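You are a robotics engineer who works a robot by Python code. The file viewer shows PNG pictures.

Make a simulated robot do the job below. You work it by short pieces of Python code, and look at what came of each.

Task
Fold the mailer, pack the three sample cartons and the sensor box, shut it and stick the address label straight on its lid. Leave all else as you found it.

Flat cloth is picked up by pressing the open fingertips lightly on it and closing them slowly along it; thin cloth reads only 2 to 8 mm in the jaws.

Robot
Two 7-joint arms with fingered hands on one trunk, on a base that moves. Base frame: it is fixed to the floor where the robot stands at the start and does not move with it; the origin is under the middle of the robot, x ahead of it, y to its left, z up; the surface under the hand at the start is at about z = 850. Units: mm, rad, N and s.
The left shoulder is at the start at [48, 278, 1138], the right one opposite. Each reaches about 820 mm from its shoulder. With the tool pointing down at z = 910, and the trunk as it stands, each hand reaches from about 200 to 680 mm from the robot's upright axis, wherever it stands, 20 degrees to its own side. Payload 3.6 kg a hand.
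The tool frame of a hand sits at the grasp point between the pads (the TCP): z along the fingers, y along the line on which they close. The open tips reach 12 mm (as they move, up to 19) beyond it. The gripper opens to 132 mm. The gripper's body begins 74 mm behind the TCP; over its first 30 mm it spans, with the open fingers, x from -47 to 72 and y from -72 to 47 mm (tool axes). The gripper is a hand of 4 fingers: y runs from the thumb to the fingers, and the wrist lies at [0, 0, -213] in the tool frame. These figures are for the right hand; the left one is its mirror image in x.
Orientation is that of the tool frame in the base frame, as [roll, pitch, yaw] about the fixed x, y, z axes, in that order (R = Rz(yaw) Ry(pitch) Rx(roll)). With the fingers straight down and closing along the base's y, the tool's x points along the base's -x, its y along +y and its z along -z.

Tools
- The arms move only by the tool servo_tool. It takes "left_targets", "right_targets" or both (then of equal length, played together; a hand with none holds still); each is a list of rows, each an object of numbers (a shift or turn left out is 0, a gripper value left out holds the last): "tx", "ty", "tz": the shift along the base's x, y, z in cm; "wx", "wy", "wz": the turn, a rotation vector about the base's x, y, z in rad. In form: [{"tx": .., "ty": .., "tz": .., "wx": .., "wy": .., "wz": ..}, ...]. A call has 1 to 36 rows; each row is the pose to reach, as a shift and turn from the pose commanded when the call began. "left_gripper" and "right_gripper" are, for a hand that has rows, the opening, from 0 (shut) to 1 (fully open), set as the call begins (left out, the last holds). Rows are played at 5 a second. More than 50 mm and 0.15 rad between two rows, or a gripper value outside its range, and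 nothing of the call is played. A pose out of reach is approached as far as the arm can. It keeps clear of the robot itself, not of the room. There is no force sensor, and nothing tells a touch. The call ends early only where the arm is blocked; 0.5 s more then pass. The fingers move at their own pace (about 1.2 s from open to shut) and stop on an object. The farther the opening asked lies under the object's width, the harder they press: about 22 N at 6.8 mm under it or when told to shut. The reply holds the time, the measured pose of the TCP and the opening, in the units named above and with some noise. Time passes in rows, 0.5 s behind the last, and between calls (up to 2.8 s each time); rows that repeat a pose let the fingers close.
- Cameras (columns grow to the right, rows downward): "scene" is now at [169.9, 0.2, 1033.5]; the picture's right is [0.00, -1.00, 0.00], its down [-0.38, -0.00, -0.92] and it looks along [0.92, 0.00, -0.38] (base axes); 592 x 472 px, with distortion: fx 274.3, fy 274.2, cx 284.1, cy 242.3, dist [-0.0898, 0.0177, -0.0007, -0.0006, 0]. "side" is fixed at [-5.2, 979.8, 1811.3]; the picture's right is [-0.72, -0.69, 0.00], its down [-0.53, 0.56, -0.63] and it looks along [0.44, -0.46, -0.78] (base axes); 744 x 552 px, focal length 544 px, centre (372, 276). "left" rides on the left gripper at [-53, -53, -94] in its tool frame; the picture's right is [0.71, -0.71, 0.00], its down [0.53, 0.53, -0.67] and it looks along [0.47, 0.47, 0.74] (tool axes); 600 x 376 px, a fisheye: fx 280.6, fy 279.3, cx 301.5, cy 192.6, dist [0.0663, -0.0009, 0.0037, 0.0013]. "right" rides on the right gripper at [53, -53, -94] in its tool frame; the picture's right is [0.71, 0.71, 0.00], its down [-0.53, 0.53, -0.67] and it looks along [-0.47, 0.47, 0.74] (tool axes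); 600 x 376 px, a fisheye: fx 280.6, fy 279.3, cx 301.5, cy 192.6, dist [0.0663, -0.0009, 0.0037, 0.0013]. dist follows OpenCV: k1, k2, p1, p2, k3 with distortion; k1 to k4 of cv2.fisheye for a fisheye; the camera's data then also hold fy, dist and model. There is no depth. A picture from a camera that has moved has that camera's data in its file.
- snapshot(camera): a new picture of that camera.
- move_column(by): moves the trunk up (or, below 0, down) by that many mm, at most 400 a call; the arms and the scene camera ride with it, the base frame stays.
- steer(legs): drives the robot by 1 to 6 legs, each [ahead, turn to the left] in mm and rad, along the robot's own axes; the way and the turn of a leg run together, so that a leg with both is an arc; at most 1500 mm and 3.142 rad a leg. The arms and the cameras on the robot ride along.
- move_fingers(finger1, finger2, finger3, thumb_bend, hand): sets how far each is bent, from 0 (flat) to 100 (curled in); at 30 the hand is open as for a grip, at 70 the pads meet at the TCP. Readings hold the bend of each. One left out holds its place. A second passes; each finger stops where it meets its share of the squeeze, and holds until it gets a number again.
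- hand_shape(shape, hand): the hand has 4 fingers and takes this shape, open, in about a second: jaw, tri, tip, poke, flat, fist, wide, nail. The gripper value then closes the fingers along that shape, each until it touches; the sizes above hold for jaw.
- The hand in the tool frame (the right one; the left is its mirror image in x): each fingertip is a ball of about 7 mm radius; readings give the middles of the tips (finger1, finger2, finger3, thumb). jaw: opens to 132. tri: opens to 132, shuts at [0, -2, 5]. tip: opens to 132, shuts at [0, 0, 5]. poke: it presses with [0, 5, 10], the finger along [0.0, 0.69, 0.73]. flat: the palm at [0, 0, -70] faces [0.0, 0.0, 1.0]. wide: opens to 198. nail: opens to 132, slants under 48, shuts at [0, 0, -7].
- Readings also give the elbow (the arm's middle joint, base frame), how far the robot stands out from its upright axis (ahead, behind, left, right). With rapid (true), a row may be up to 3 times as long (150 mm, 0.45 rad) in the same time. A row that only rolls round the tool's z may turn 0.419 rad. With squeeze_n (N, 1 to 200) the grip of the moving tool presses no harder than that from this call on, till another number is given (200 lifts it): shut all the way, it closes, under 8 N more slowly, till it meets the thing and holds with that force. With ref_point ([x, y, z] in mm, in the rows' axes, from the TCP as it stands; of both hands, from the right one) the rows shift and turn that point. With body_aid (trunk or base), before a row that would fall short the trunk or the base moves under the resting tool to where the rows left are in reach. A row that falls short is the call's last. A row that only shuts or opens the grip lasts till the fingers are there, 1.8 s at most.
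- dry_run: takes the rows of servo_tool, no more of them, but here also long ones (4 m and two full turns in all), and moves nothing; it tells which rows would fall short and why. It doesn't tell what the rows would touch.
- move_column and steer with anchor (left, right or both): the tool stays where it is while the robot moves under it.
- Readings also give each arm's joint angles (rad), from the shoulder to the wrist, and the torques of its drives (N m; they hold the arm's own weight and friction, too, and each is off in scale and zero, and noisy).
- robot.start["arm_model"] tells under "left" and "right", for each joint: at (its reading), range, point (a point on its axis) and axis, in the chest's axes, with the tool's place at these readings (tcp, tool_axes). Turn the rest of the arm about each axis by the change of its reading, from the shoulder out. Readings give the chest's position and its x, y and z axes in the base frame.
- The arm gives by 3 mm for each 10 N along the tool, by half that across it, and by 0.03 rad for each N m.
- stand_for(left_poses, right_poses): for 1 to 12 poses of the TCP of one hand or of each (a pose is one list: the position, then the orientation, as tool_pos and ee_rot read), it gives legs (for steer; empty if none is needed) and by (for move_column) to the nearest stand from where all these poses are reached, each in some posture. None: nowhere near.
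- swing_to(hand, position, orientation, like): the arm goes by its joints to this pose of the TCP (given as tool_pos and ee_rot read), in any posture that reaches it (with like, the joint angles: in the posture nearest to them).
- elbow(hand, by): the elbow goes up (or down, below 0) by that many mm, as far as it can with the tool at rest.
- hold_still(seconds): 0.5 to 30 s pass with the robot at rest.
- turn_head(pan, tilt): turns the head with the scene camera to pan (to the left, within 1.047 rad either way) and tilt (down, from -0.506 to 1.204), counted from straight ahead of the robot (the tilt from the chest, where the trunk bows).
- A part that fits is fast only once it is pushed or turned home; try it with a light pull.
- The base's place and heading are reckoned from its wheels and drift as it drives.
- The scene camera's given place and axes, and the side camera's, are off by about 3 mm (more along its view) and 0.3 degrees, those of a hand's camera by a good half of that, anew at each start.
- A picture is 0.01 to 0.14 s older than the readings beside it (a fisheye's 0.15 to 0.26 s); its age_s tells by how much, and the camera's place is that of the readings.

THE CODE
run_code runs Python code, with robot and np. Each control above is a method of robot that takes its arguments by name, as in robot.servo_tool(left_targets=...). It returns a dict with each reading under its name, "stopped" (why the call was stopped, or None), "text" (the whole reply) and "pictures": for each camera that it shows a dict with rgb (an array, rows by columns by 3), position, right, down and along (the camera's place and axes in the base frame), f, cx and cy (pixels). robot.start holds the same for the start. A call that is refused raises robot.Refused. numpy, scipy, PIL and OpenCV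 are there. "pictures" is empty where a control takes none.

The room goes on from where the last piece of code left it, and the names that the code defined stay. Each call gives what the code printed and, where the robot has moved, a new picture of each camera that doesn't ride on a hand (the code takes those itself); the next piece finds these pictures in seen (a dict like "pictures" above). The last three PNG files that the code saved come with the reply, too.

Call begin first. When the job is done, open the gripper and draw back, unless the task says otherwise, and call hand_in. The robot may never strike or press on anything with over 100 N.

Request:
begin()

```text
The code runs in /workdir/runs/start0.
time_s: 0.0
left_tool_pos: [384.1, 243.9, 1059.9]
left_ee_rot: [-3.141, -0.002, 3.141]
left_grip_width: 132.0
left_shape: jaw
left_bend: [30.0, 30.0, 30.0, 30.0]
left_fingertips: [[-72.5, 0.3, 5.2], [-0.9, 73.4, 4.4], [72.7, -0.1, 5.7], [-0.3, -72.6, 4.7]]
left_joint angles: [1.368, 1.122, -0.761, 2.04, -1.309, 1.923, -0.307]
left_joint torques: [13.03, 2.93, 4.19, -2.8, 0.01, -0.09, 0.12]
left_elbow: [275.9, 491.2, 1171.3]
right_tool_pos: [453.7, -166.4, 1116.6]
right_ee_rot: [-3.14, -0.002, 3.141]
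right_grip_width: 132.1
right_shape: jaw
right_bend: [30.0, 30.0, 30.0, 30.0]
right_fingertips: [[72.5, 0.5, 4.4], [0.4, 72.2, 5.3], [-71.9, 0.1, 4.5], [0.1, -73.0, 4.3]]
right_joint angles: [1.876, 0.944, -1.278, 1.613, -1.168, 1.74, 2.684]
right_joint torques: [12.85, 3.13, 5.53, -2.45, 0.01, 0.03, -0.02]
right_elbow: [302.8, -404.1, 1270.9]
trunk travel left (down, up): [-400.0, 276.0]
robot x, y, heading: [-0.4, 3.6, -0.003]
stands out: [534.0, 253.0, 561.0, 471.0]
chest position: [8.9, 0.2, 1121.6]
chest axes: [[0.9992, 0.0, -0.0389], [0.0, 1.0, 0.0], [0.0389, 0.0, 0.9992]]
head pan, tilt: [0.002, 0.394]
at 0 s; pictures: scene, side
```

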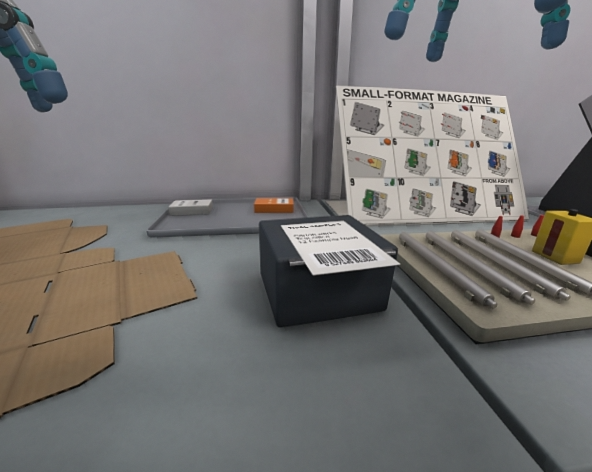

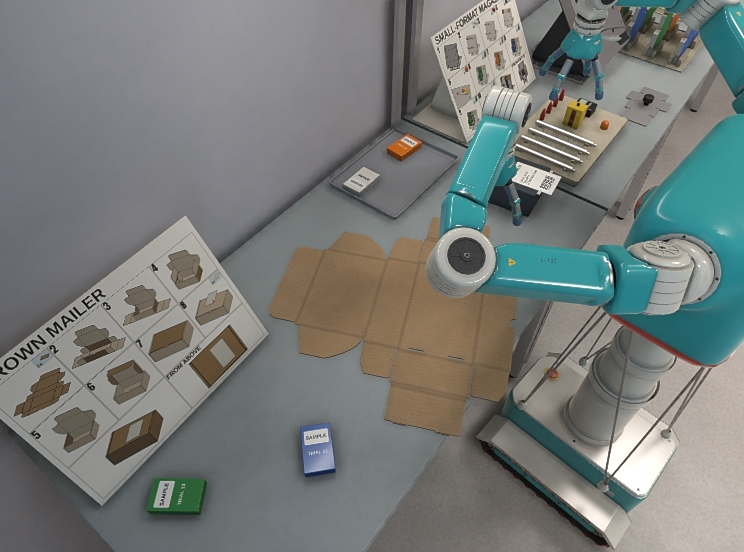

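```python
import numpy as np, cv2
from PIL import Image
print(robot.start.keys())
print({k:v for k,v in robot.start.items() if k not in('pictures','text')})
for k,p in robot.start['pictures'].items():
    print(k,{a:b for a,b in p.items() if a!='rgb'})
def save(p,name,crop=None,s=2):
    im=p['rgb'] if isinstance(p,dict) else p
    if crop: im=im[crop[1]:crop[3],crop[0]:crop[2]]
    im=cv2.resize(np.ascontiguousarray(im),None,fx=s,fy=s,interpolation=cv2.INTER_CUBIC)
    Image.fromarray(im).save(name)
save(robot.start['pictures']['side'],'a.png',(0,200,280,520),4)
save(robot.start['pictures']['side'],'b.png',(250,120,580,450),3)
```

```text
dict_keys(['stopped', 'text', 'time_s', 'left_tool_pos', 'left_ee_rot', 'left_grip_width', 'left_shape', 'left_bend', 'left_fingertips', 'left_joint angles', 'left_joint torques', 'left_elbow', 'right_tool_pos', 'right_ee_rot', 'right_grip_width', 'right_shape', 'right_bend', 'right_fingertips', 'right_joint angles', 'right_joint torques', 'right_elbow', 'trunk travel left (down, up)', 'robot x, y, heading', 'stands out', 'chest position', 'chest axes', 'head pan, tilt', 'pictures', 'arm_model'])
{'stopped': None, 'time_s': 0.0, 'left_tool_pos': [384.1, 243.9, 1059.9], 'left_ee_rot': [-3.141, -0.002, 3.141], 'left_grip_width': 132.0, 'left_shape': 'jaw', 'left_bend': [30.0, 30.0, 30.0, 30.0], 'left_fingertips': [[-72.5, 0.3, 5.2], [-0.9, 73.4, 4.4], [72.7, -0.1, 5.7], [-0.3, -72.6, 4.7]], 'left_joint angles': [1.368, 1.122, -0.761, 2.04, -1.309, 1.923, -0.307], 'left_joint torques': [13.03, 2.93, 4.19, -2.8, 0.01, -0.09, 0.12], 'left_elbow': [275.9, 491.2, 1171.3], 'right_tool_pos': [453.7, -166.4, 1116.6], 'right_ee_rot': [-3.14, -0.002, 3.141], 'right_grip_width': 132.1, 'right_shape': 'jaw', 'right_bend': [30.0, 30.0, 30.0, 30.0],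 'right_fingertips': [[72.5, 0.5, 4.4], [0.4, 72.2, 5.3], [-71.9, 0.1, 4.5], [0.1, -73.0, 4.3]], 'right_joint angles': [1.876, 0.944, -1.278, 1.613, -1.168, 1.74, 2.684], 'right_joint torques': [12.85, 3.13, 5.53, -2.45, 0.01, 0.03, -0.02], 'right_elbow': [302.8, -404.1, 1270.9], 'trunk travel left (down, up)': [-400.0, 276.0], 'robot x, y, heading': [-0.4, 3.6, -0.003], 'stands out': [534.0, 253.0, 561.0, 471.0], 'chest position': [8.9, 0.2, 1121.6], 'chest axes': [[0.9992, 0.0, -0.0389], [0.0, 1.0, 0.0], [0.0389, 0.0, 0.9992]], 'head pan, tilt': [0.002, 0.394], 'arm_model': {'left': {'at': [1.36834, 1.12294, -0.76027, 2.04029, -1.30865, 1.92318, -0.30648], 'range': [[-1.15192, 2.96706], [-0.40143, 2.56563], [-2.56563, 2.56563], [0.03491, 2.51327], [-2.86234, 2.86234], [-2.00713, 2.00713], [-3.00197, 3.00197]], 'point': [[18.9, 214.6, 1.5], [38.6, 277.8, 16.8], [100.9, 347.2, 25.0], [265.1, 490.7, 56.8], [315.7, 419.2, 97.7], [368.4, 244.0, 167.4], [370.6, 244.0, 112.5]], 'axis': [[0.0003, -0.9553, -0.2955], [0.2002, -0.2895, 0.936], [-0.6661, -0.7408, -0.0867], [0.3827, -0.2397, -0.8922], [-0.2695, 0.8948, -0.356], [0.9527, 0.3017, 0.0371], [-0.0389, 0.0, 0.9992]], 'slides': [False, False, False, False, False, False, False], 'tcp': [376.7, 244.0, -45.3], 'tool_axes': [[-0.9992, -0.0001, -0.0389], [-0.0001, 1.0, 0.0], [0.0389, 0.0, -0.9992]]}, 'right': {'at': [1.87588, 0.94405, -1.27741, 1.61268, -1.16797, 1.74044, 2.68467], 'range': [[-1.15192, 2.96706], [-0.40143, 2.56563], [-2.56563, 2.56563], [0.03491, 2.51327], [-2.86234, 2.86234], [-2.00713, 2.00713], [-3.00197, 3.00197]], 'point': [[18.9, -214.6, 1.5], [38.0, -274.9, 26.5], [109.4, -321.9, 64.6], [289.4, -406.5, 159.6], [351.7, -338.6, 188.8], [435.6, -165.5, 225.1], [437.7, -165.4, 170.1]], 'axis': [[-0.0003, -0.9553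, 0.2955], [0.3012, -0.2819, -0.9109], [0.7624, -0.5026, 0.4076], [-0.454, 0.0335, 0.8904], [0.4289, 0.8841, 0.1855], [-0.8965, 0.4418, -0.0334], [0.0375, 0.0005, -0.9993]], 'slides': [False, False, False, False, False, False, False], 'tcp': [443.6, -165.4, 12.3], 'tool_axes': [[-0.9993, 0.0008, -0.0375], [0.0008, 1.0, 0.0005], [0.0375, 0.0005, -0.9993]]}}}
scene {'position': array([1.6990e+02, 2.0000e-01, 1.0335e+03]), 'right': array([ 0.0015, -1.    ,  0.    ]), 'down': array([-3.848e-01, -6.000e-04, -9.230e-01]), 'along': array([ 0.923 ,  0.0013, -0.3848]), 'f': 274.3, 'cx': 284.1, 'cy': 242.3, 'fy': 274.2, 'dist': array([-0.0898,  0.0177, -0.0007, -0.0006,  0.    ]), 'model': 'radial', 'age_s': 0.026}
right {'position': array([ 400.9, -218.2, 1210.7]), 'right': array([-7.071e-01,  7.071e-01,  7.000e-04]), 'down': array([0.5267, 0.526 , 0.6678]), 'along': array([ 0.4718,  0.4726, -0.7443]), 'f': 280.6, 'cx': 301.5, 'cy': 192.6, 'fy': 279.3, 'dist': array([ 0.0663, -0.0009,  0.0037,  0.0013]), 'model': 'fisheye', 'age_s': 0.17}
left {'position': array([ 439.7,  191.4, 1155.1]), 'right': array([-0.7069, -0.7073,  0.001 ]), 'down': array([-0.5258,  0.5266,  0.668 ]), 'along': array([-0.4729,  0.4716, -0.7442]), 'f': 280.6, 'cx': 301.5, 'cy': 192.6, 'fy': 279.3, 'dist': array([ 0.0663, -0.0009,  0.0037,  0.0013]), 'model': 'fisheye', 'age_s': 0.205}
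side {'position': array([  -5.2,  979.8, 1811.3]), 'right': array([-0.725 , -0.6888,  0.    ]), 'down': array([-0.5338,  0.5619, -0.6319]), 'along': array([ 0.4352, -0.4581, -0.7751]), 'f': 543.7, 'cx': 372.0, 'cy': 276.0, 'age_s': 0.101}
at 0 s; pictures: a.png, b.png
```

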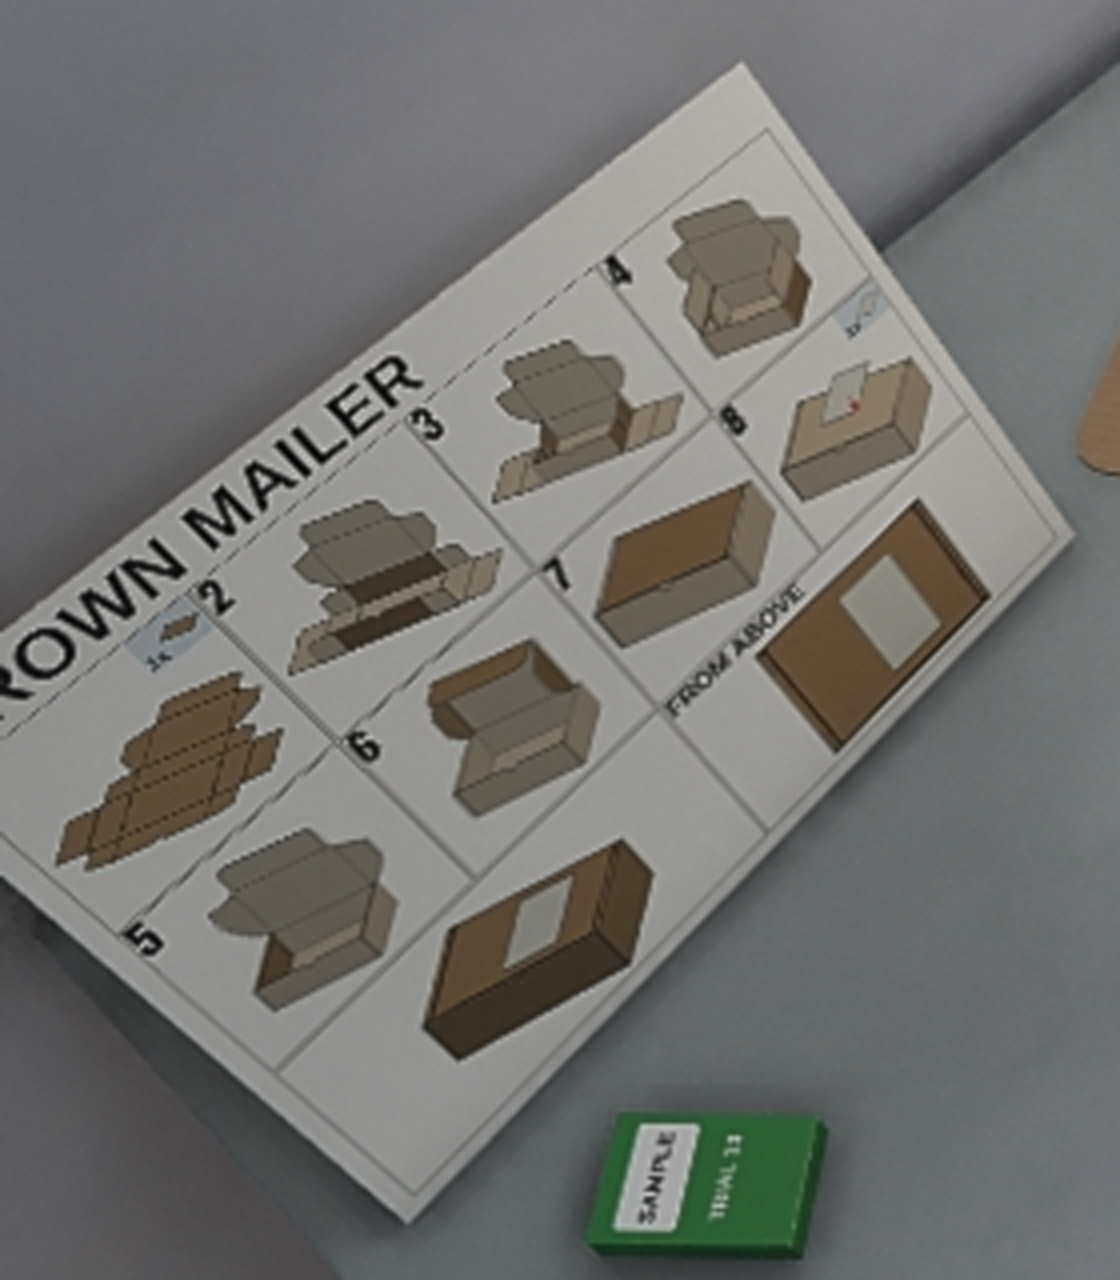

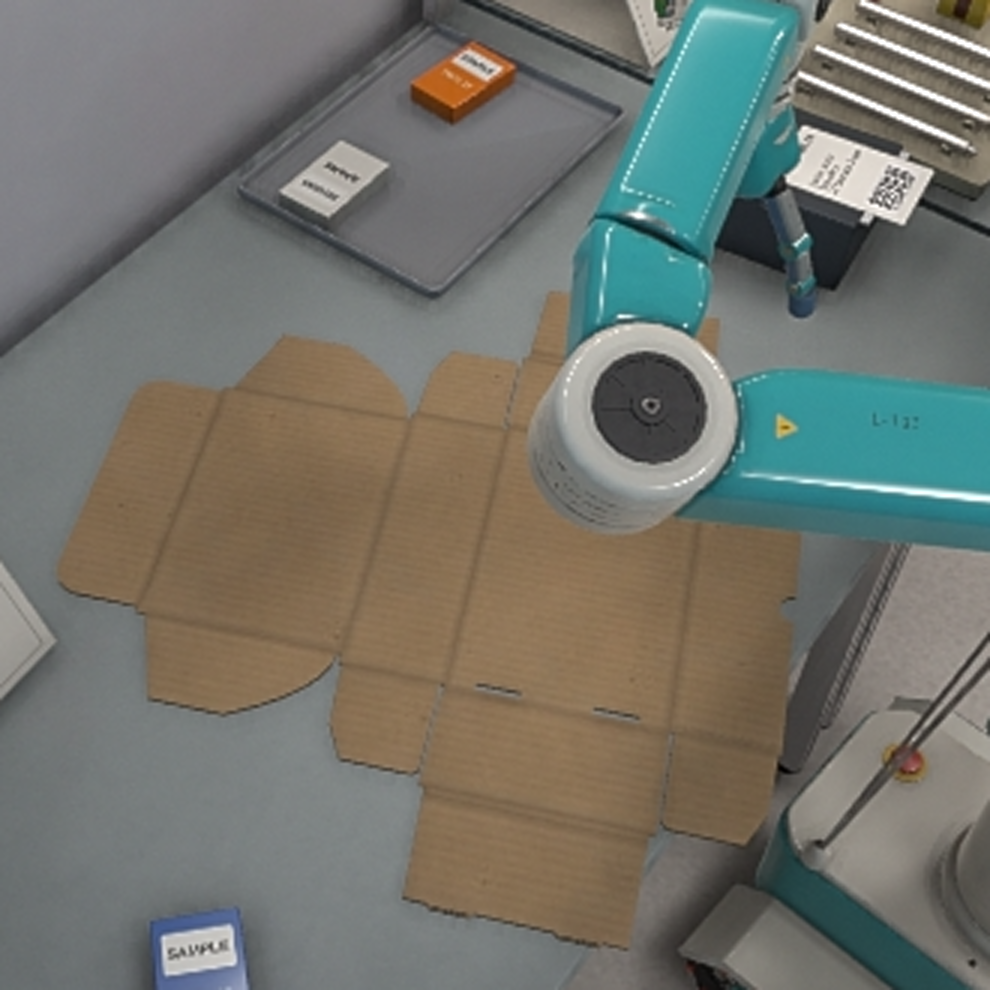

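```python
from scipy.spatial.transform import Rotation as Rot
def ray(p,u,v):
    K=np.array([[p['f'],0,p['cx']],[0,p.get('fy',p['f']),p['cy']],[0,0,1.]])
    pt=np.array([[[u,v]]],float)
    m=p.get('model')
    if m=='fisheye': n=cv2.fisheye.undistortPoints(pt,K,np.array(p['dist'],float).reshape(4,1))[0,0]
    elif m=='radial': n=cv2.undistortPointsIter(pt,K,np.array(p['dist'],float),None,None,(3,100,1e-9))[0,0]
    else: n=np.array([(u-p['cx'])/p['f'],(v-p['cy'])/p['f']])
    d=n[0]*np.array(p['right'])+n[1]*np.array(p['down'])+np.array(p['along'])
    return np.array(p['position'],float),d/np.linalg.norm(d)
def onz(p,u,v,z=850):
    o,d=ray(p,u,v); return o+d*(z-o[2])/d[2]
def proj(p,X):
    X=np.atleast_2d(np.array(X,float))-np.array(p['position'])
    c=np.stack([X@np.array(p['right']),X@np.array(p['down']),X@np.array(p['along'])],1)
    fx=p['f'];fy=p.get('fy',fx);m=p.get('model')
    if m=='fisheye':
        r=np.hypot(c[:,0],c[:,1]);th=np.arctan2(r,c[:,2]);k=p['dist']
        td=th*(1+k[0]*th**2+k[1]*th**4+k[2]*th**6+k[3]*th**8)
        x=c[:,0]/np.maximum(r,1e-9)*td;y=c[:,1]/np.maximum(r,1e-9)*td
    else:
        x=c[:,0]/c[:,2];y=c[:,1]/c[:,2]
        if m=='radial':
            k1,k2,p1,p2,k3=p['dist'];r2=x*x+y*y;g=1+k1*r2+k2*r2**2+k3*r2**3
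            x,y=x*g+2*p1*x*y+p2*(r2+2*x*x),y*g+p1*(r2+2*y*y)+2*p2*x*y
    uv=np.stack([fx*x+p['cx'],fy*y+p['cy']],1)
    uv[c[:,2]<(-1e9 if m=='fisheye' else 1)]=-1e4
    return uv
def tri(obs):
    A=np.zeros((3,3));b=np.zeros(3)
    for p,u,v in obs:
        o,d=ray(p,u,v);M=np.eye(3)-np.outer(d,d);A+=M;b+=M@o
    X=np.linalg.solve(A,b)
    return X,[round(float(np.linalg.norm(np.cross(X-ray(p,u,v)[0],ray(p,u,v)[1]))),1) for p,u,v in obs]
def ortho(p,x0,x1,y0,y1,z=850,s=1.5,grid=50):
    # up = +x, left = +y
    xs=np.arange(x1,x0,-1/s);ys=np.arange(y1,y0,-1/s)
    XX,YY=np.meshgrid(xs,ys,indexing='ij')
    uv=proj(p,np.stack([XX.ravel(),YY.ravel(),np.full(XX.size,z)],1)).astype(np.float32)
    im=cv2.remap(p['rgb'],uv[:,0].reshape(XX.shape),uv[:,1].reshape(XX.shape),cv2.INTER_CUBIC)
    im=np.ascontiguousarray(im)
    if grid:
        for x in np.arange(np.ceil(x0/grid)*grid,x1,grid):
            r=int(round((x1-x)*s));cv2.line(im,(0,r),(12,r),(255,255,0),1);cv2.putText(im,str(int(x)),(14,r+4),0,0.4,(255,255,0),1)
            for y in np.arange(np.ceil(y0/grid)*grid,y1,grid):
                c=int(round((y1-y)*s));cv2.drawMarker(im,(c,r),(255,255,0),cv2.MARKER_CROSS,5,1)
        for y in np.arange(np.ceil(y0/grid)*grid,y1,grid):
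            c=int(round((y1-y)*s));cv2.line(im,(c,0),(c,12),(255,255,0),1);cv2.putText(im,str(int(y)),(c-12,24),0,0.4,(255,255,0),1)
    return im
def snap(c):
    r=robot.snapshot(camera=c); return r['pictures'][c]
def sv(im,name): Image.fromarray(im).save(name)
r=robot.turn_head(pan=0.85,tilt=0.5)
print(r['text'])
p=r['pictures']['scene']
save(p,'a.png')
sv(ortho(robot.start['pictures']['side'],100,900,-200,1100,s=1.1),'b.png')
save(snap('left'),'c.png')
```

```text
time_s: 1.6
left_tool_pos: [384.1, 243.9, 1059.4]
left_ee_rot: [-3.141, -0.002, 3.141]
left_grip_width: 132.0
left_shape: jaw
left_bend: [30.0, 30.0, 30.0, 30.0]
left_fingertips: [[-72.5, 0.3, 5.2], [-0.9, 73.4, 4.4], [72.7, -0.1, 5.7], [-0.3, -72.6, 4.7]]
left_joint angles: [1.368, 1.122, -0.761, 2.04, -1.309, 1.923, -0.307]
left_joint torques: [13.03, 3.05, 4.12, -2.89, -0.02, -0.07, 0.13]
left_elbow: [275.9, 491.2, 1171.3]
right_tool_pos: [453.7, -166.5, 1116.2]
right_ee_rot: [-3.14, -0.004, 3.141]
right_grip_width: 132.1
right_shape: jaw
right_bend: [30.0, 30.0, 30.0, 30.0]
right_fingertips: [[72.5, 0.5, 4.4], [0.4, 72.2, 5.3], [-71.9, 0.1, 4.5], [0.1, -73.0, 4.3]]
right_joint angles: [1.874, 0.944, -1.278, 1.613, -1.168, 1.74, 2.684]
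right_joint torques: [12.5, 3.25, 5.5, -2.23, 0.0, 0.04, 0.01]
right_elbow: [302.7, -408.5, 1271.1]
trunk travel left (down, up): [-400.0, 276.0]
robot x, y, heading: [-0.4, 3.6, -0.003]
stands out: [534.0, 253.0, 561.0, 471.0]
chest position: [8.9, 0.2, 1121.6]
chest axes: [[0.9992, 0.0, -0.0389], [0.0, 1.0, 0.0], [0.0389, 0.0, 0.9992]]
head pan, tilt: [0.85, 0.499]
Traceback (most recent call last):
  File "code2", line 56, in <module>
    p=r['pictures']['scene']
      ~~~~~~~~~~~~~^^^^^^^^^
KeyError: 'scene'
at 2 s; pictures: scene, side
```

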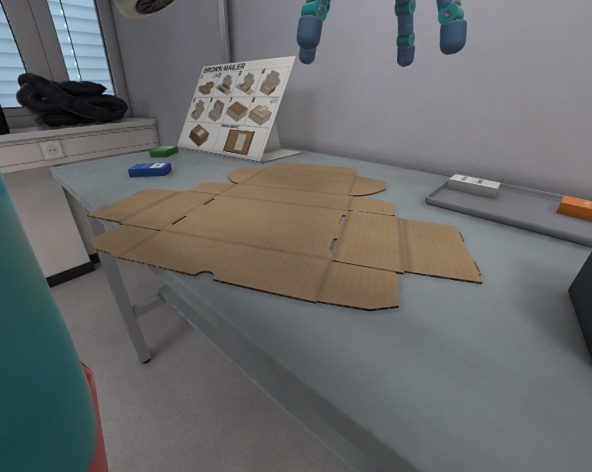

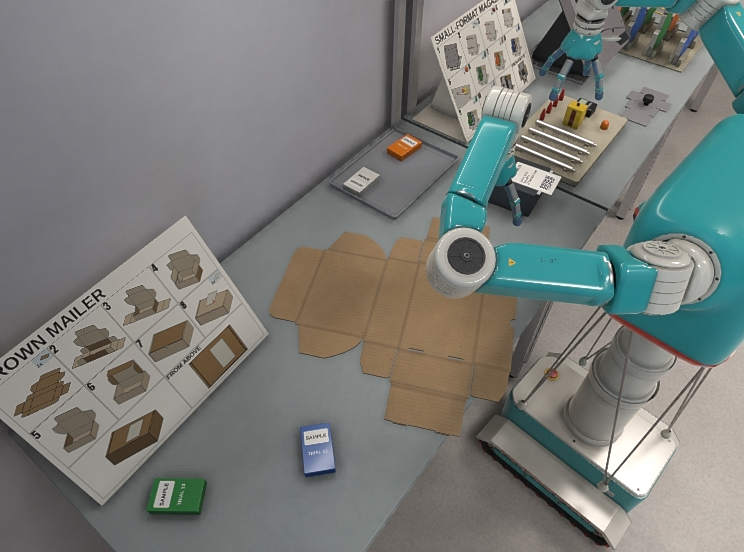

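```python
sv(ortho(seen['side'],100,900,-200,1100,s=1.1),'a.png')
sv(ortho(seen['scene'],100,900,-200,1100,s=1.1),'b.png')
save(snap('left'),'c.png')
```

```text
at 2 s; pictures: a.png, b.png, c.png
```

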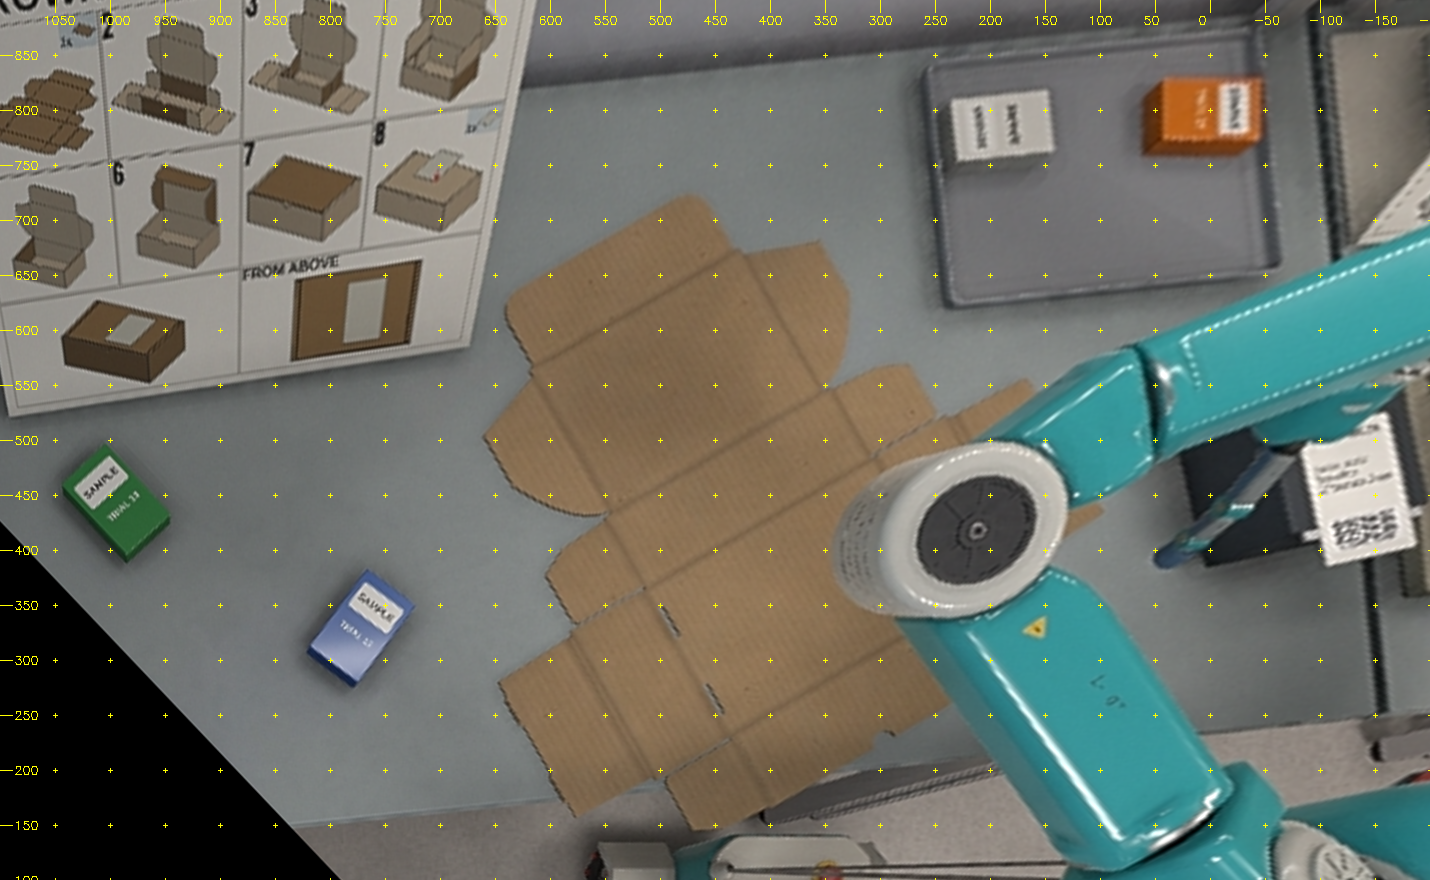

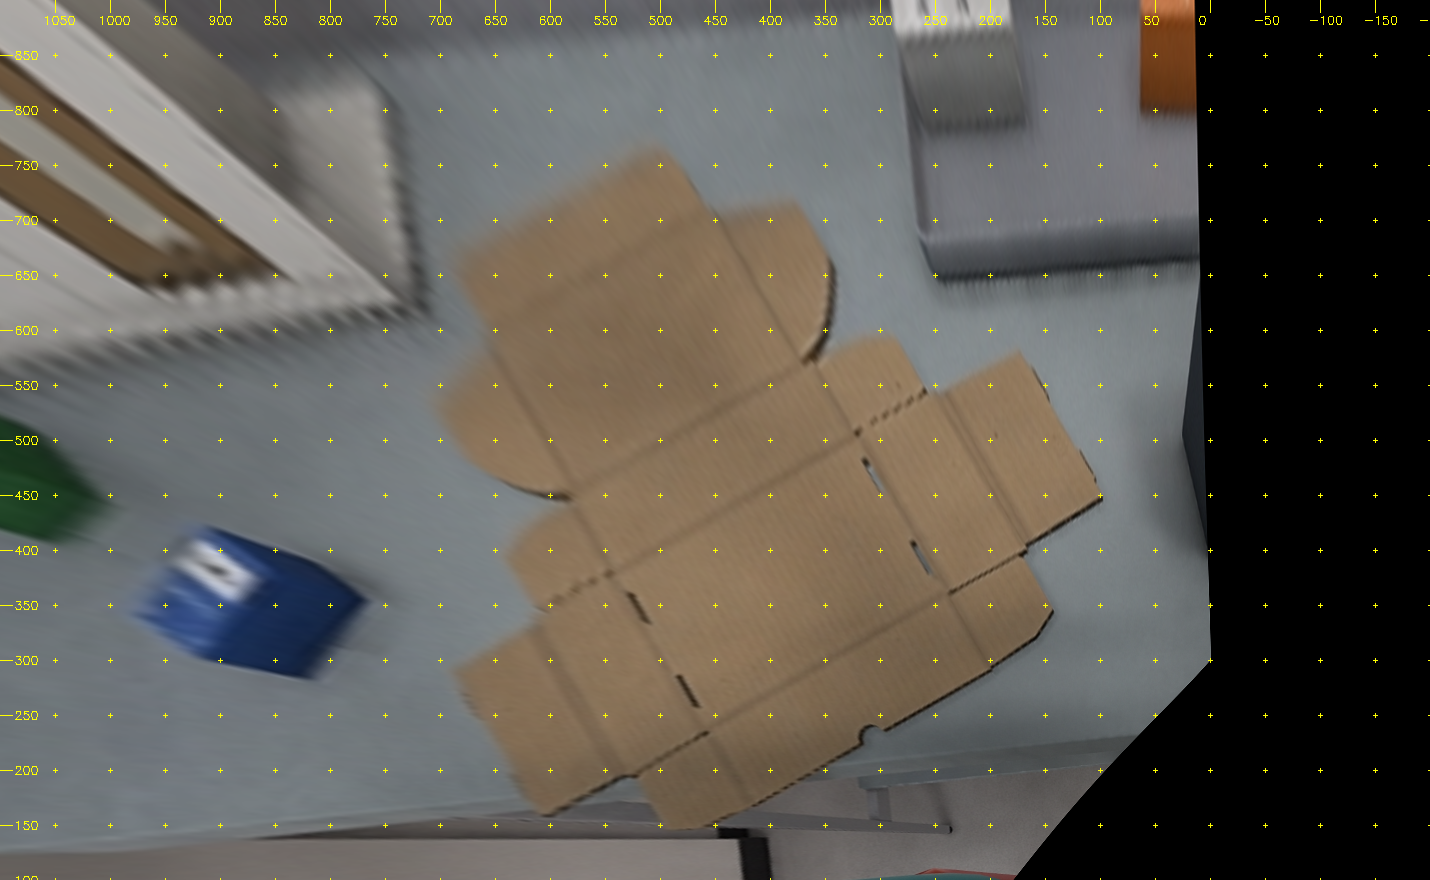

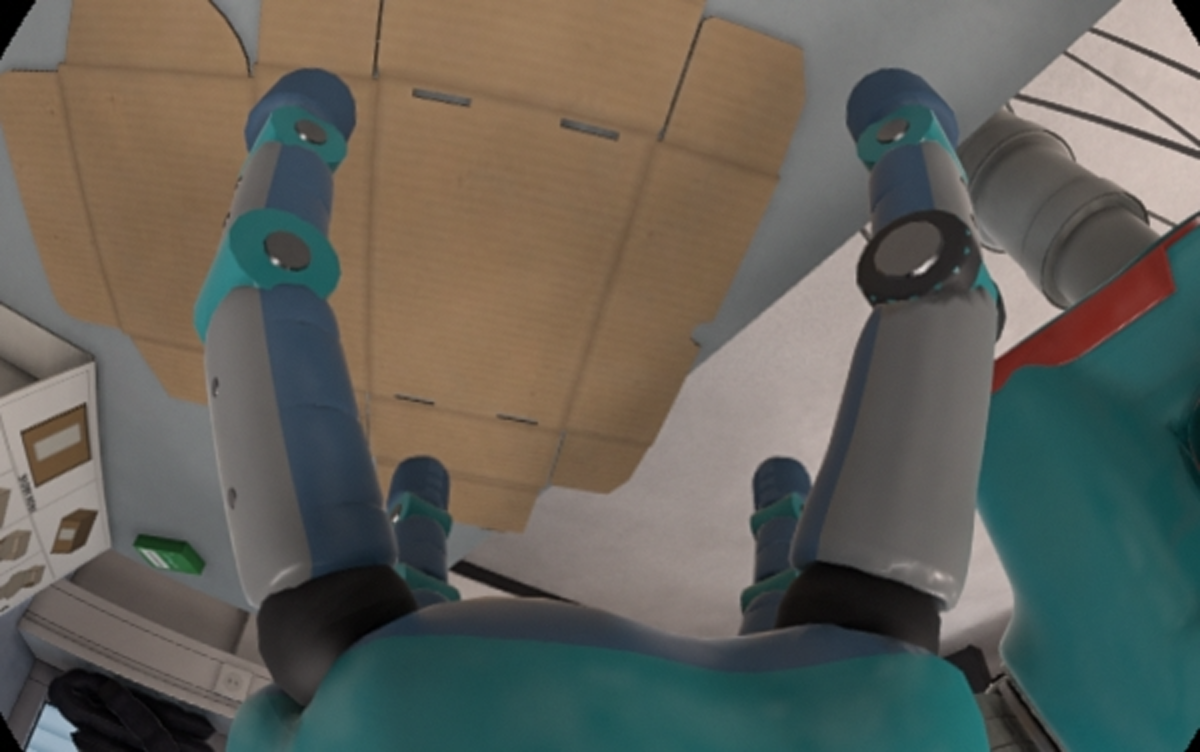

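```python
pl=snap('left');ps=snap('scene');pd=snap('side')
def g(p,z,box): 
    im=ortho(p,*box,z=z,s=1,grid=0).astype(np.float32).mean(2); return cv2.GaussianBlur(im,(0,0),1.2)-cv2.GaussianBlur(im,(0,0),6)
for z in range(850,872,2):
    a=g(pd,z,(200,400,420,650));b=g(ps,z,(200,400,420,650))
    a2=g(ps,z,(330,460,180,330));c=g(pl,z,(330,460,180,330))
    print(z,np.round(cv2.phaseCorrelate(a,b)[0],1),np.round(cv2.phaseCorrelate(a2,c)[0],1))
for b in [0,10,20,30,40,50,60,70,80,90,100]:
    r=robot.move_fingers(finger1=b,hand='right')
    print(b,r['right_bend'],r['right_fingertips'][0],r['time_s'])
```

```text
850 [9.3 1.3] [ -2.5 -14. ]
852 [-0.4  1.7] [-3. -6.]
854 [0.6 0.1] [ 2.  -4.5]
856 [ 0.2 -0.4] [  0.3 -25.9]
858 [-1.9  0.5] [-1.3 -4.7]
860 [ 0.5 -3.8] [66.7  0.8]
862 [ 9.4 -0.7] [  0.1 -37.8]
864 [-9.3 45.6] [-58.1  -3.6]
866 [9.  6.7] [0.5 0.1]
868 [ 0.3 -1. ] [-0.4  1.2]
870 [-1.   1.6] [-0.8 -1.6]
0 [4.0, 30.0, 30.0, 23.0] [96.7, 0.2, -10.7] 3.1
10 [10.0, 30.0, 30.0, 18.0] [93.0, 0.2, -6.9] 4.0
20 [21.0, 30.0, 30.0, 25.0] [83.5, 0.2, 0.5] 4.9
30 [30.0, 30.0, 30.0, 27.0] [72.8, 0.5, 4.8] 5.8
40 [38.0, 30.0, 30.0, 30.0] [59.9, 0.3, 5.9] 7.1
50 [50.0, 30.0, 30.0, 31.0] [40.4, 0.4, 5.4] 8.0
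60 [60.0, 30.0, 30.0, 31.0] [24.4, -0.2, 4.3] 8.9
70 [68.0, 30.0, 30.0, 31.0] [9.4, 0.1, 6.2] 9.9
80 [79.0, 30.0, 30.0, 32.0] [-5.2, 0.2, -4.8] 10.8
90 [89.0, 30.0, 30.0, 32.0] [-15.3, -0.1, -21.3] 11.8
100 [100.0, 30.0, 30.0, 32.0] [-16.6, -0.4, -38.4] 13.0
at 13 s; pictures: scene, side
```

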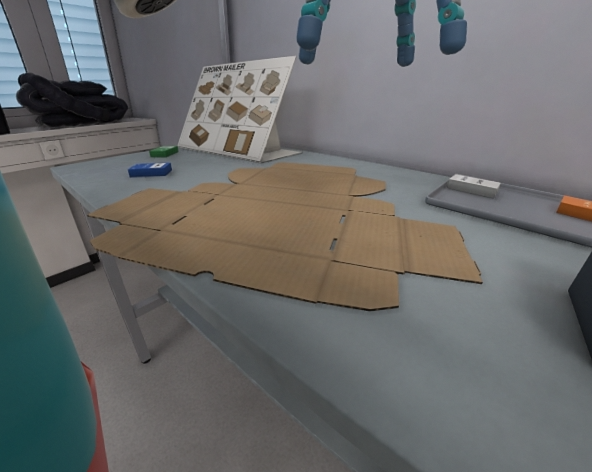

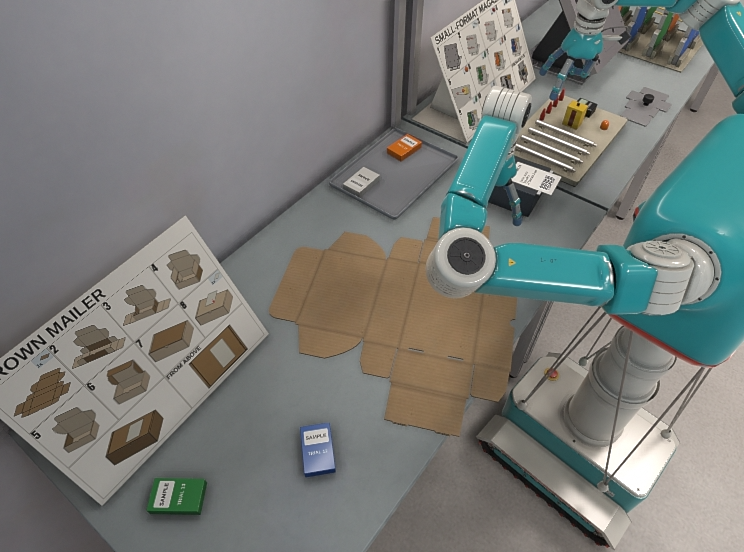

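```python
robot.turn_head(pan=-0.53,tilt=-0.45)
ims=[]
def still(h='right'): return [{'tx':0}]
for sh,gr in [('jaw',1),('jaw',0),('tip',0.3),('nail',0.3),('nail',0),('poke',None),('flat',None),('fist',None),('wide',None),('tri',0.2)]:
    r=robot.hand_shape(shape=sh,hand='right')
    if gr is not None and gr<1: r=robot.servo_tool(right_targets=[{'tx':0}]*4,right_gripper=gr)
    print(sh,gr,r['right_bend'],r['right_fingertips'],r['right_grip_width'])
    p=snap('scene');im=np.ascontiguousarray(p['rgb'][90:350,170:400]);im=cv2.resize(im,None,fx=1.5,fy=1.5,interpolation=cv2.INTER_CUBIC)
    cv2.putText(im,f'{sh} {gr}',(5,20),0,0.7,(255,255,0),2);ims.append(im)
sv(np.vstack([np.hstack(ims[:5]),np.hstack(ims[5:])]),'a.png')
r=robot.hand_shape(shape='jaw',hand='right')
```

```text
jaw 1 [31.0, 29.0, 29.0, 30.0] [[70.5, -0.3, 5.7], [0.0, 73.2, 6.3], [-72.6, 1.1, 6.5], [0.1, -73.0, 4.3]] 131.6
jaw 0 [70.0, 69.0, 70.0, 71.0] [[4.5, 0.1, 5.7], [-0.2, 5.8, 7.3], [-4.3, 0.3, 6.6], [-0.3, -6.2, 5.3]] 0.4
tip 0.3 [9.0, 58.0, 9.0, 58.0] [[92.2, 0.1, -6.7], [-0.5, 26.3, 5.0], [-91.7, 0.2, -5.5], [0.4, -27.0, 5.4]] 38.8
nail 0.3 [9.0, 62.0, 9.0, 51.0] [[92.2, 0.1, -6.7], [0.3, 26.6, -6.9], [-91.7, 0.2, -5.5], [0.2, -25.7, -7.2]] 39.7
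nail 0 [16.0, 77.0, 14.0, 90.0] [[87.0, -0.5, -2.2], [-0.8, 2.2, -7.7], [-88.6, 0.2, -3.2], [-0.2, -4.7, -8.2]] 0.0
poke None [77.0, 77.0, 77.0, 92.0] [[17.6, 0.1, -26.2], [-0.1, 17.8, -25.9], [-18.0, 0.1, -26.4], [-0.3, 1.2, 4.6]] 0.0
flat None [59.0, 55.0, 58.0, 78.0] [[19.6, -0.4, 12.0], [0.1, 24.3, 14.4], [-20.4, -0.4, 13.6], [0.8, 20.1, -5.8]] 126.1
fist None [75.0, 72.0, 75.0, 84.0] [[2.9, -0.5, -3.4], [0.5, 6.6, -0.1], [-3.3, -0.1, -2.9], [0.7, 7.4, -13.4]] 0.0
wide None [11.0, 15.0, 14.0, 11.0] [[90.9, 0.3, -5.5], [0.0, 86.7, -1.5], [-88.2, -0.1, -2.8], [0.6, -99.3, -11.2]] 190.3
tri 0.2 [62.0, 62.0, 62.0, 62.0] [[19.7, 0.4, 4.7], [0.5, 20.0, 4.2], [-19.8, -0.6, 5.6], [-0.2, -20.1, 4.9]] 25.7
at 46 s; pictures: scene, side, a.png
```

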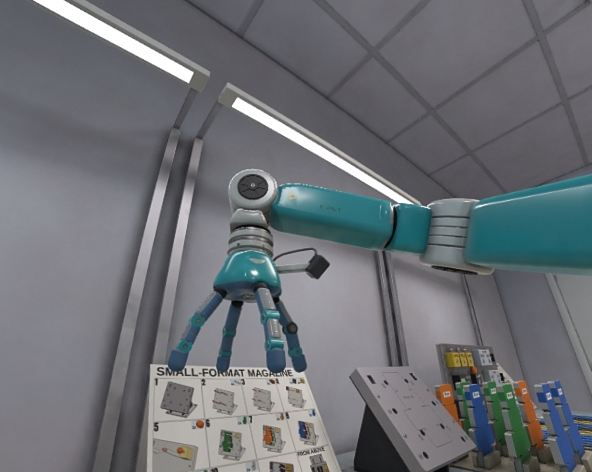

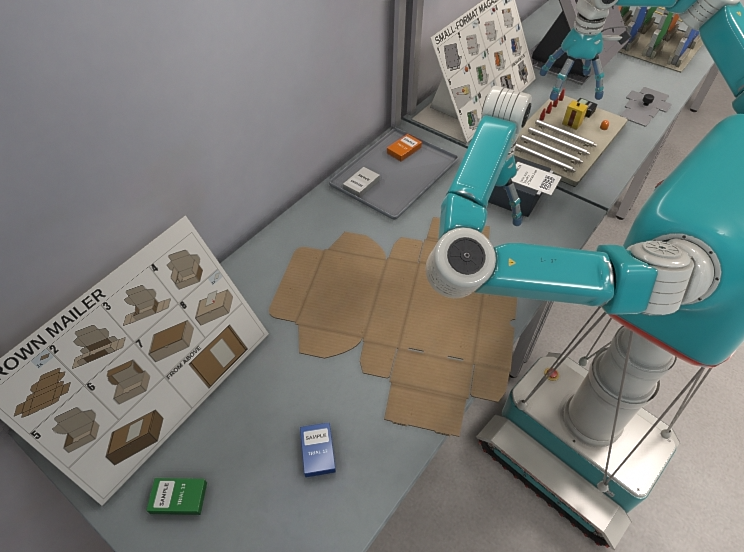

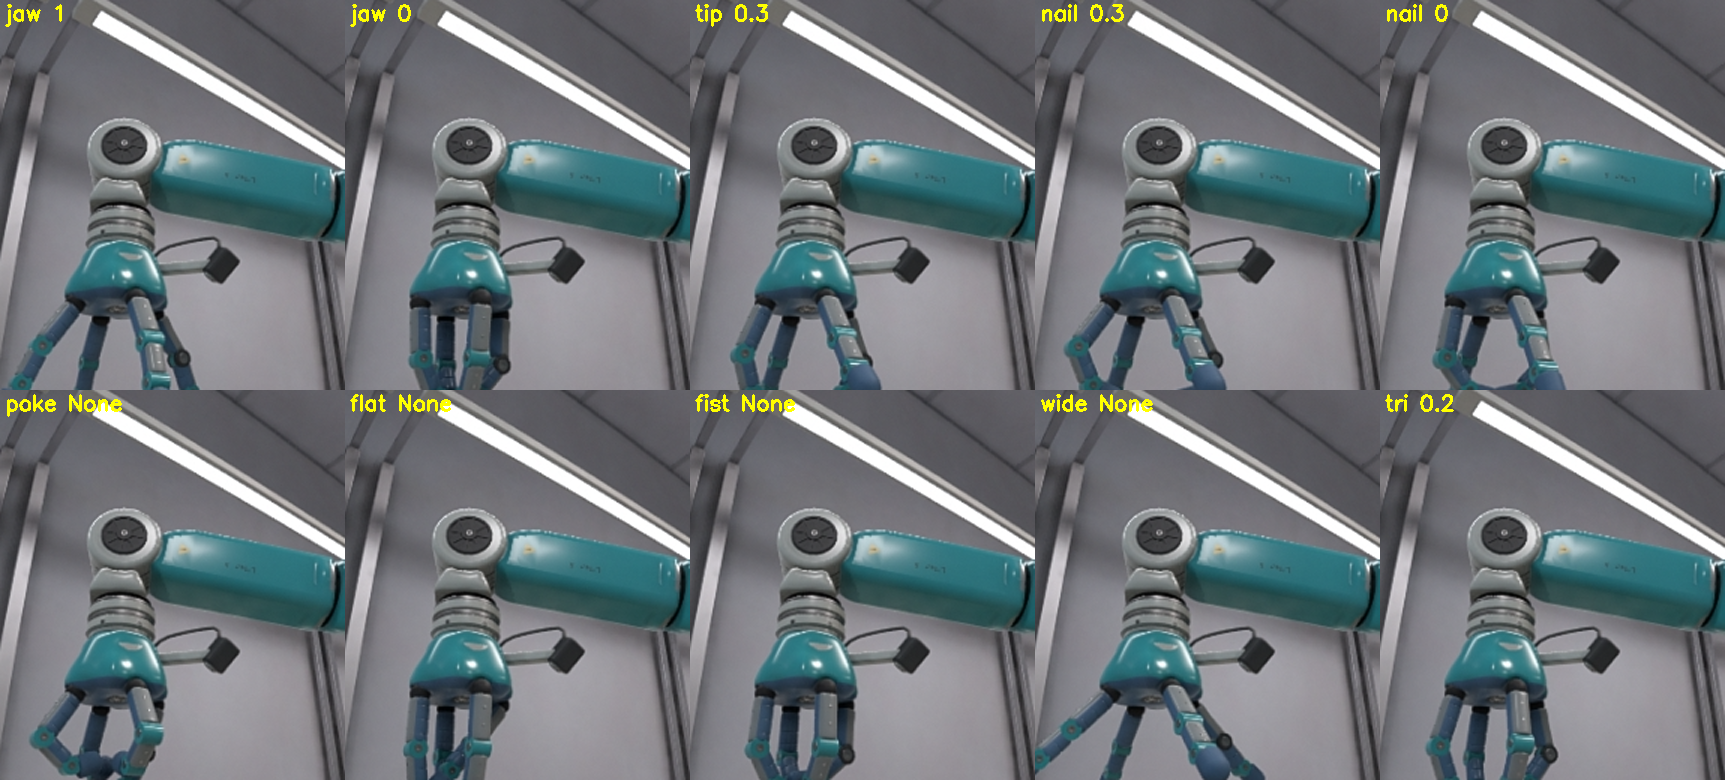

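```python
S=r
def st(r,keys=()):
    global S
    S=r
    s='t=%.0f stop=%s'%(r['time_s'],r['stopped'])
    for h in('left','right'):
        s+='\n %s %s %s w=%s'%(h[0],r[h+'_tool_pos'],r[h+'_ee_rot'],r[h+'_grip_width'])
    for k in keys: s+='\n %s: %s'%(k,r[k])
    print(s)
robot.turn_head(pan=0,tilt=0.7)
r=robot.move_column(by=150); st(r,['chest position','chest axes','stands out'])
r=robot.steer(legs=[[-290,0],[0,0.525],[290,0]]); st(r,['robot x, y, heading','chest position','stands out'])
```

```text
t=50 stop=None
 l [384.5, 243.5, 1211.5] [-3.141, -0.002, 3.141] w=132.0
 r [453.5, -166.1, 1267.1] [-3.14, -0.004, 3.139] w=131.4
 chest position: [1.7, 0.8, 1270.9]
 chest axes: [[1.0, 0.0, -0.0054], [0.0, 1.0, 0.0], [0.0054, 0.0, 1.0]]
 stands out: [534.0, 253.0, 557.0, 467.0]
t=56 stop=None
 l [168.6, 546.2, 1212.0] [3.141, 0.0, -2.594] w=132.0
 r [439.9, 231.6, 1267.8] [3.141, -0.003, -2.597] w=131.4
 robot x, y, heading: [-35.5, 142.1, 0.548]
 chest position: [-30.3, 139.1, 1271.6]
 stands out: [532.0, 250.0, 557.0, 467.0]
at 56 s; pictures: scene, side
```

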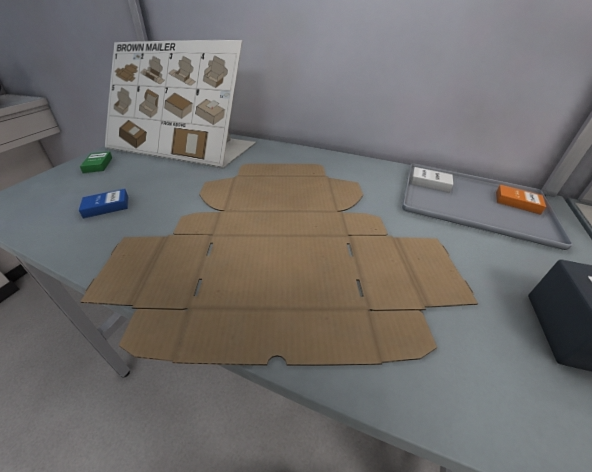

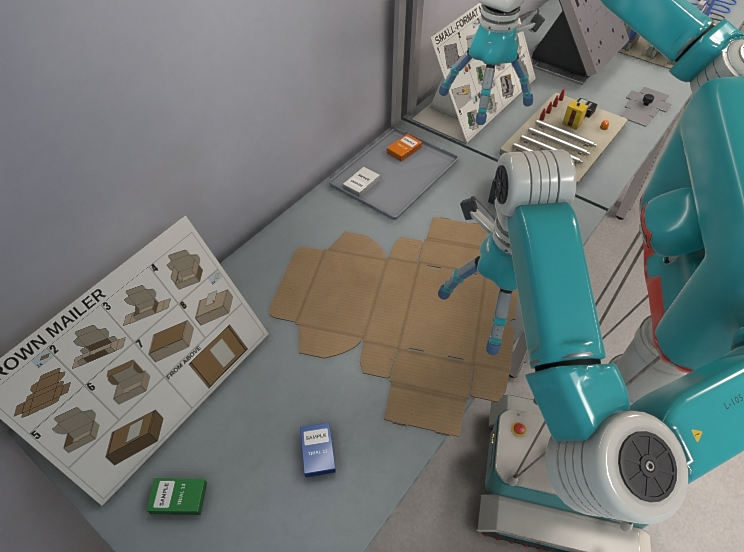

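```python
TH=0.525; O=np.array([360.,375.,0.])
def setW(th,o):
    global TH,O,RW
    TH=th;O=np.array([o[0],o[1],0.]);RW=Rot.from_euler('z',th).as_matrix()
setW(0.525,(360,375))
def w2b(x): return np.array(x,float)@RW.T+O
def b2w(x): return (np.array(x,float)-O)@RW
def camW(p):
    q=dict(p);q['position']=b2w(p['position'])
    for k in('right','down','along'): q[k]=np.array(p[k])@RW
    return q
def snapW(c): return camW(snap(c))
ps=snapW('scene');pr=snapW('right');pd=snapW('side')
save(pr,'a.png')
sv(ortho(ps,-200,420,-320,320,z=853,s=2),'b.png')
sv(ortho(pd,-200,420,-320,320,z=853,s=2),'c.png')
```

```text
at 56 s; pictures: a.png, b.png, c.png
```

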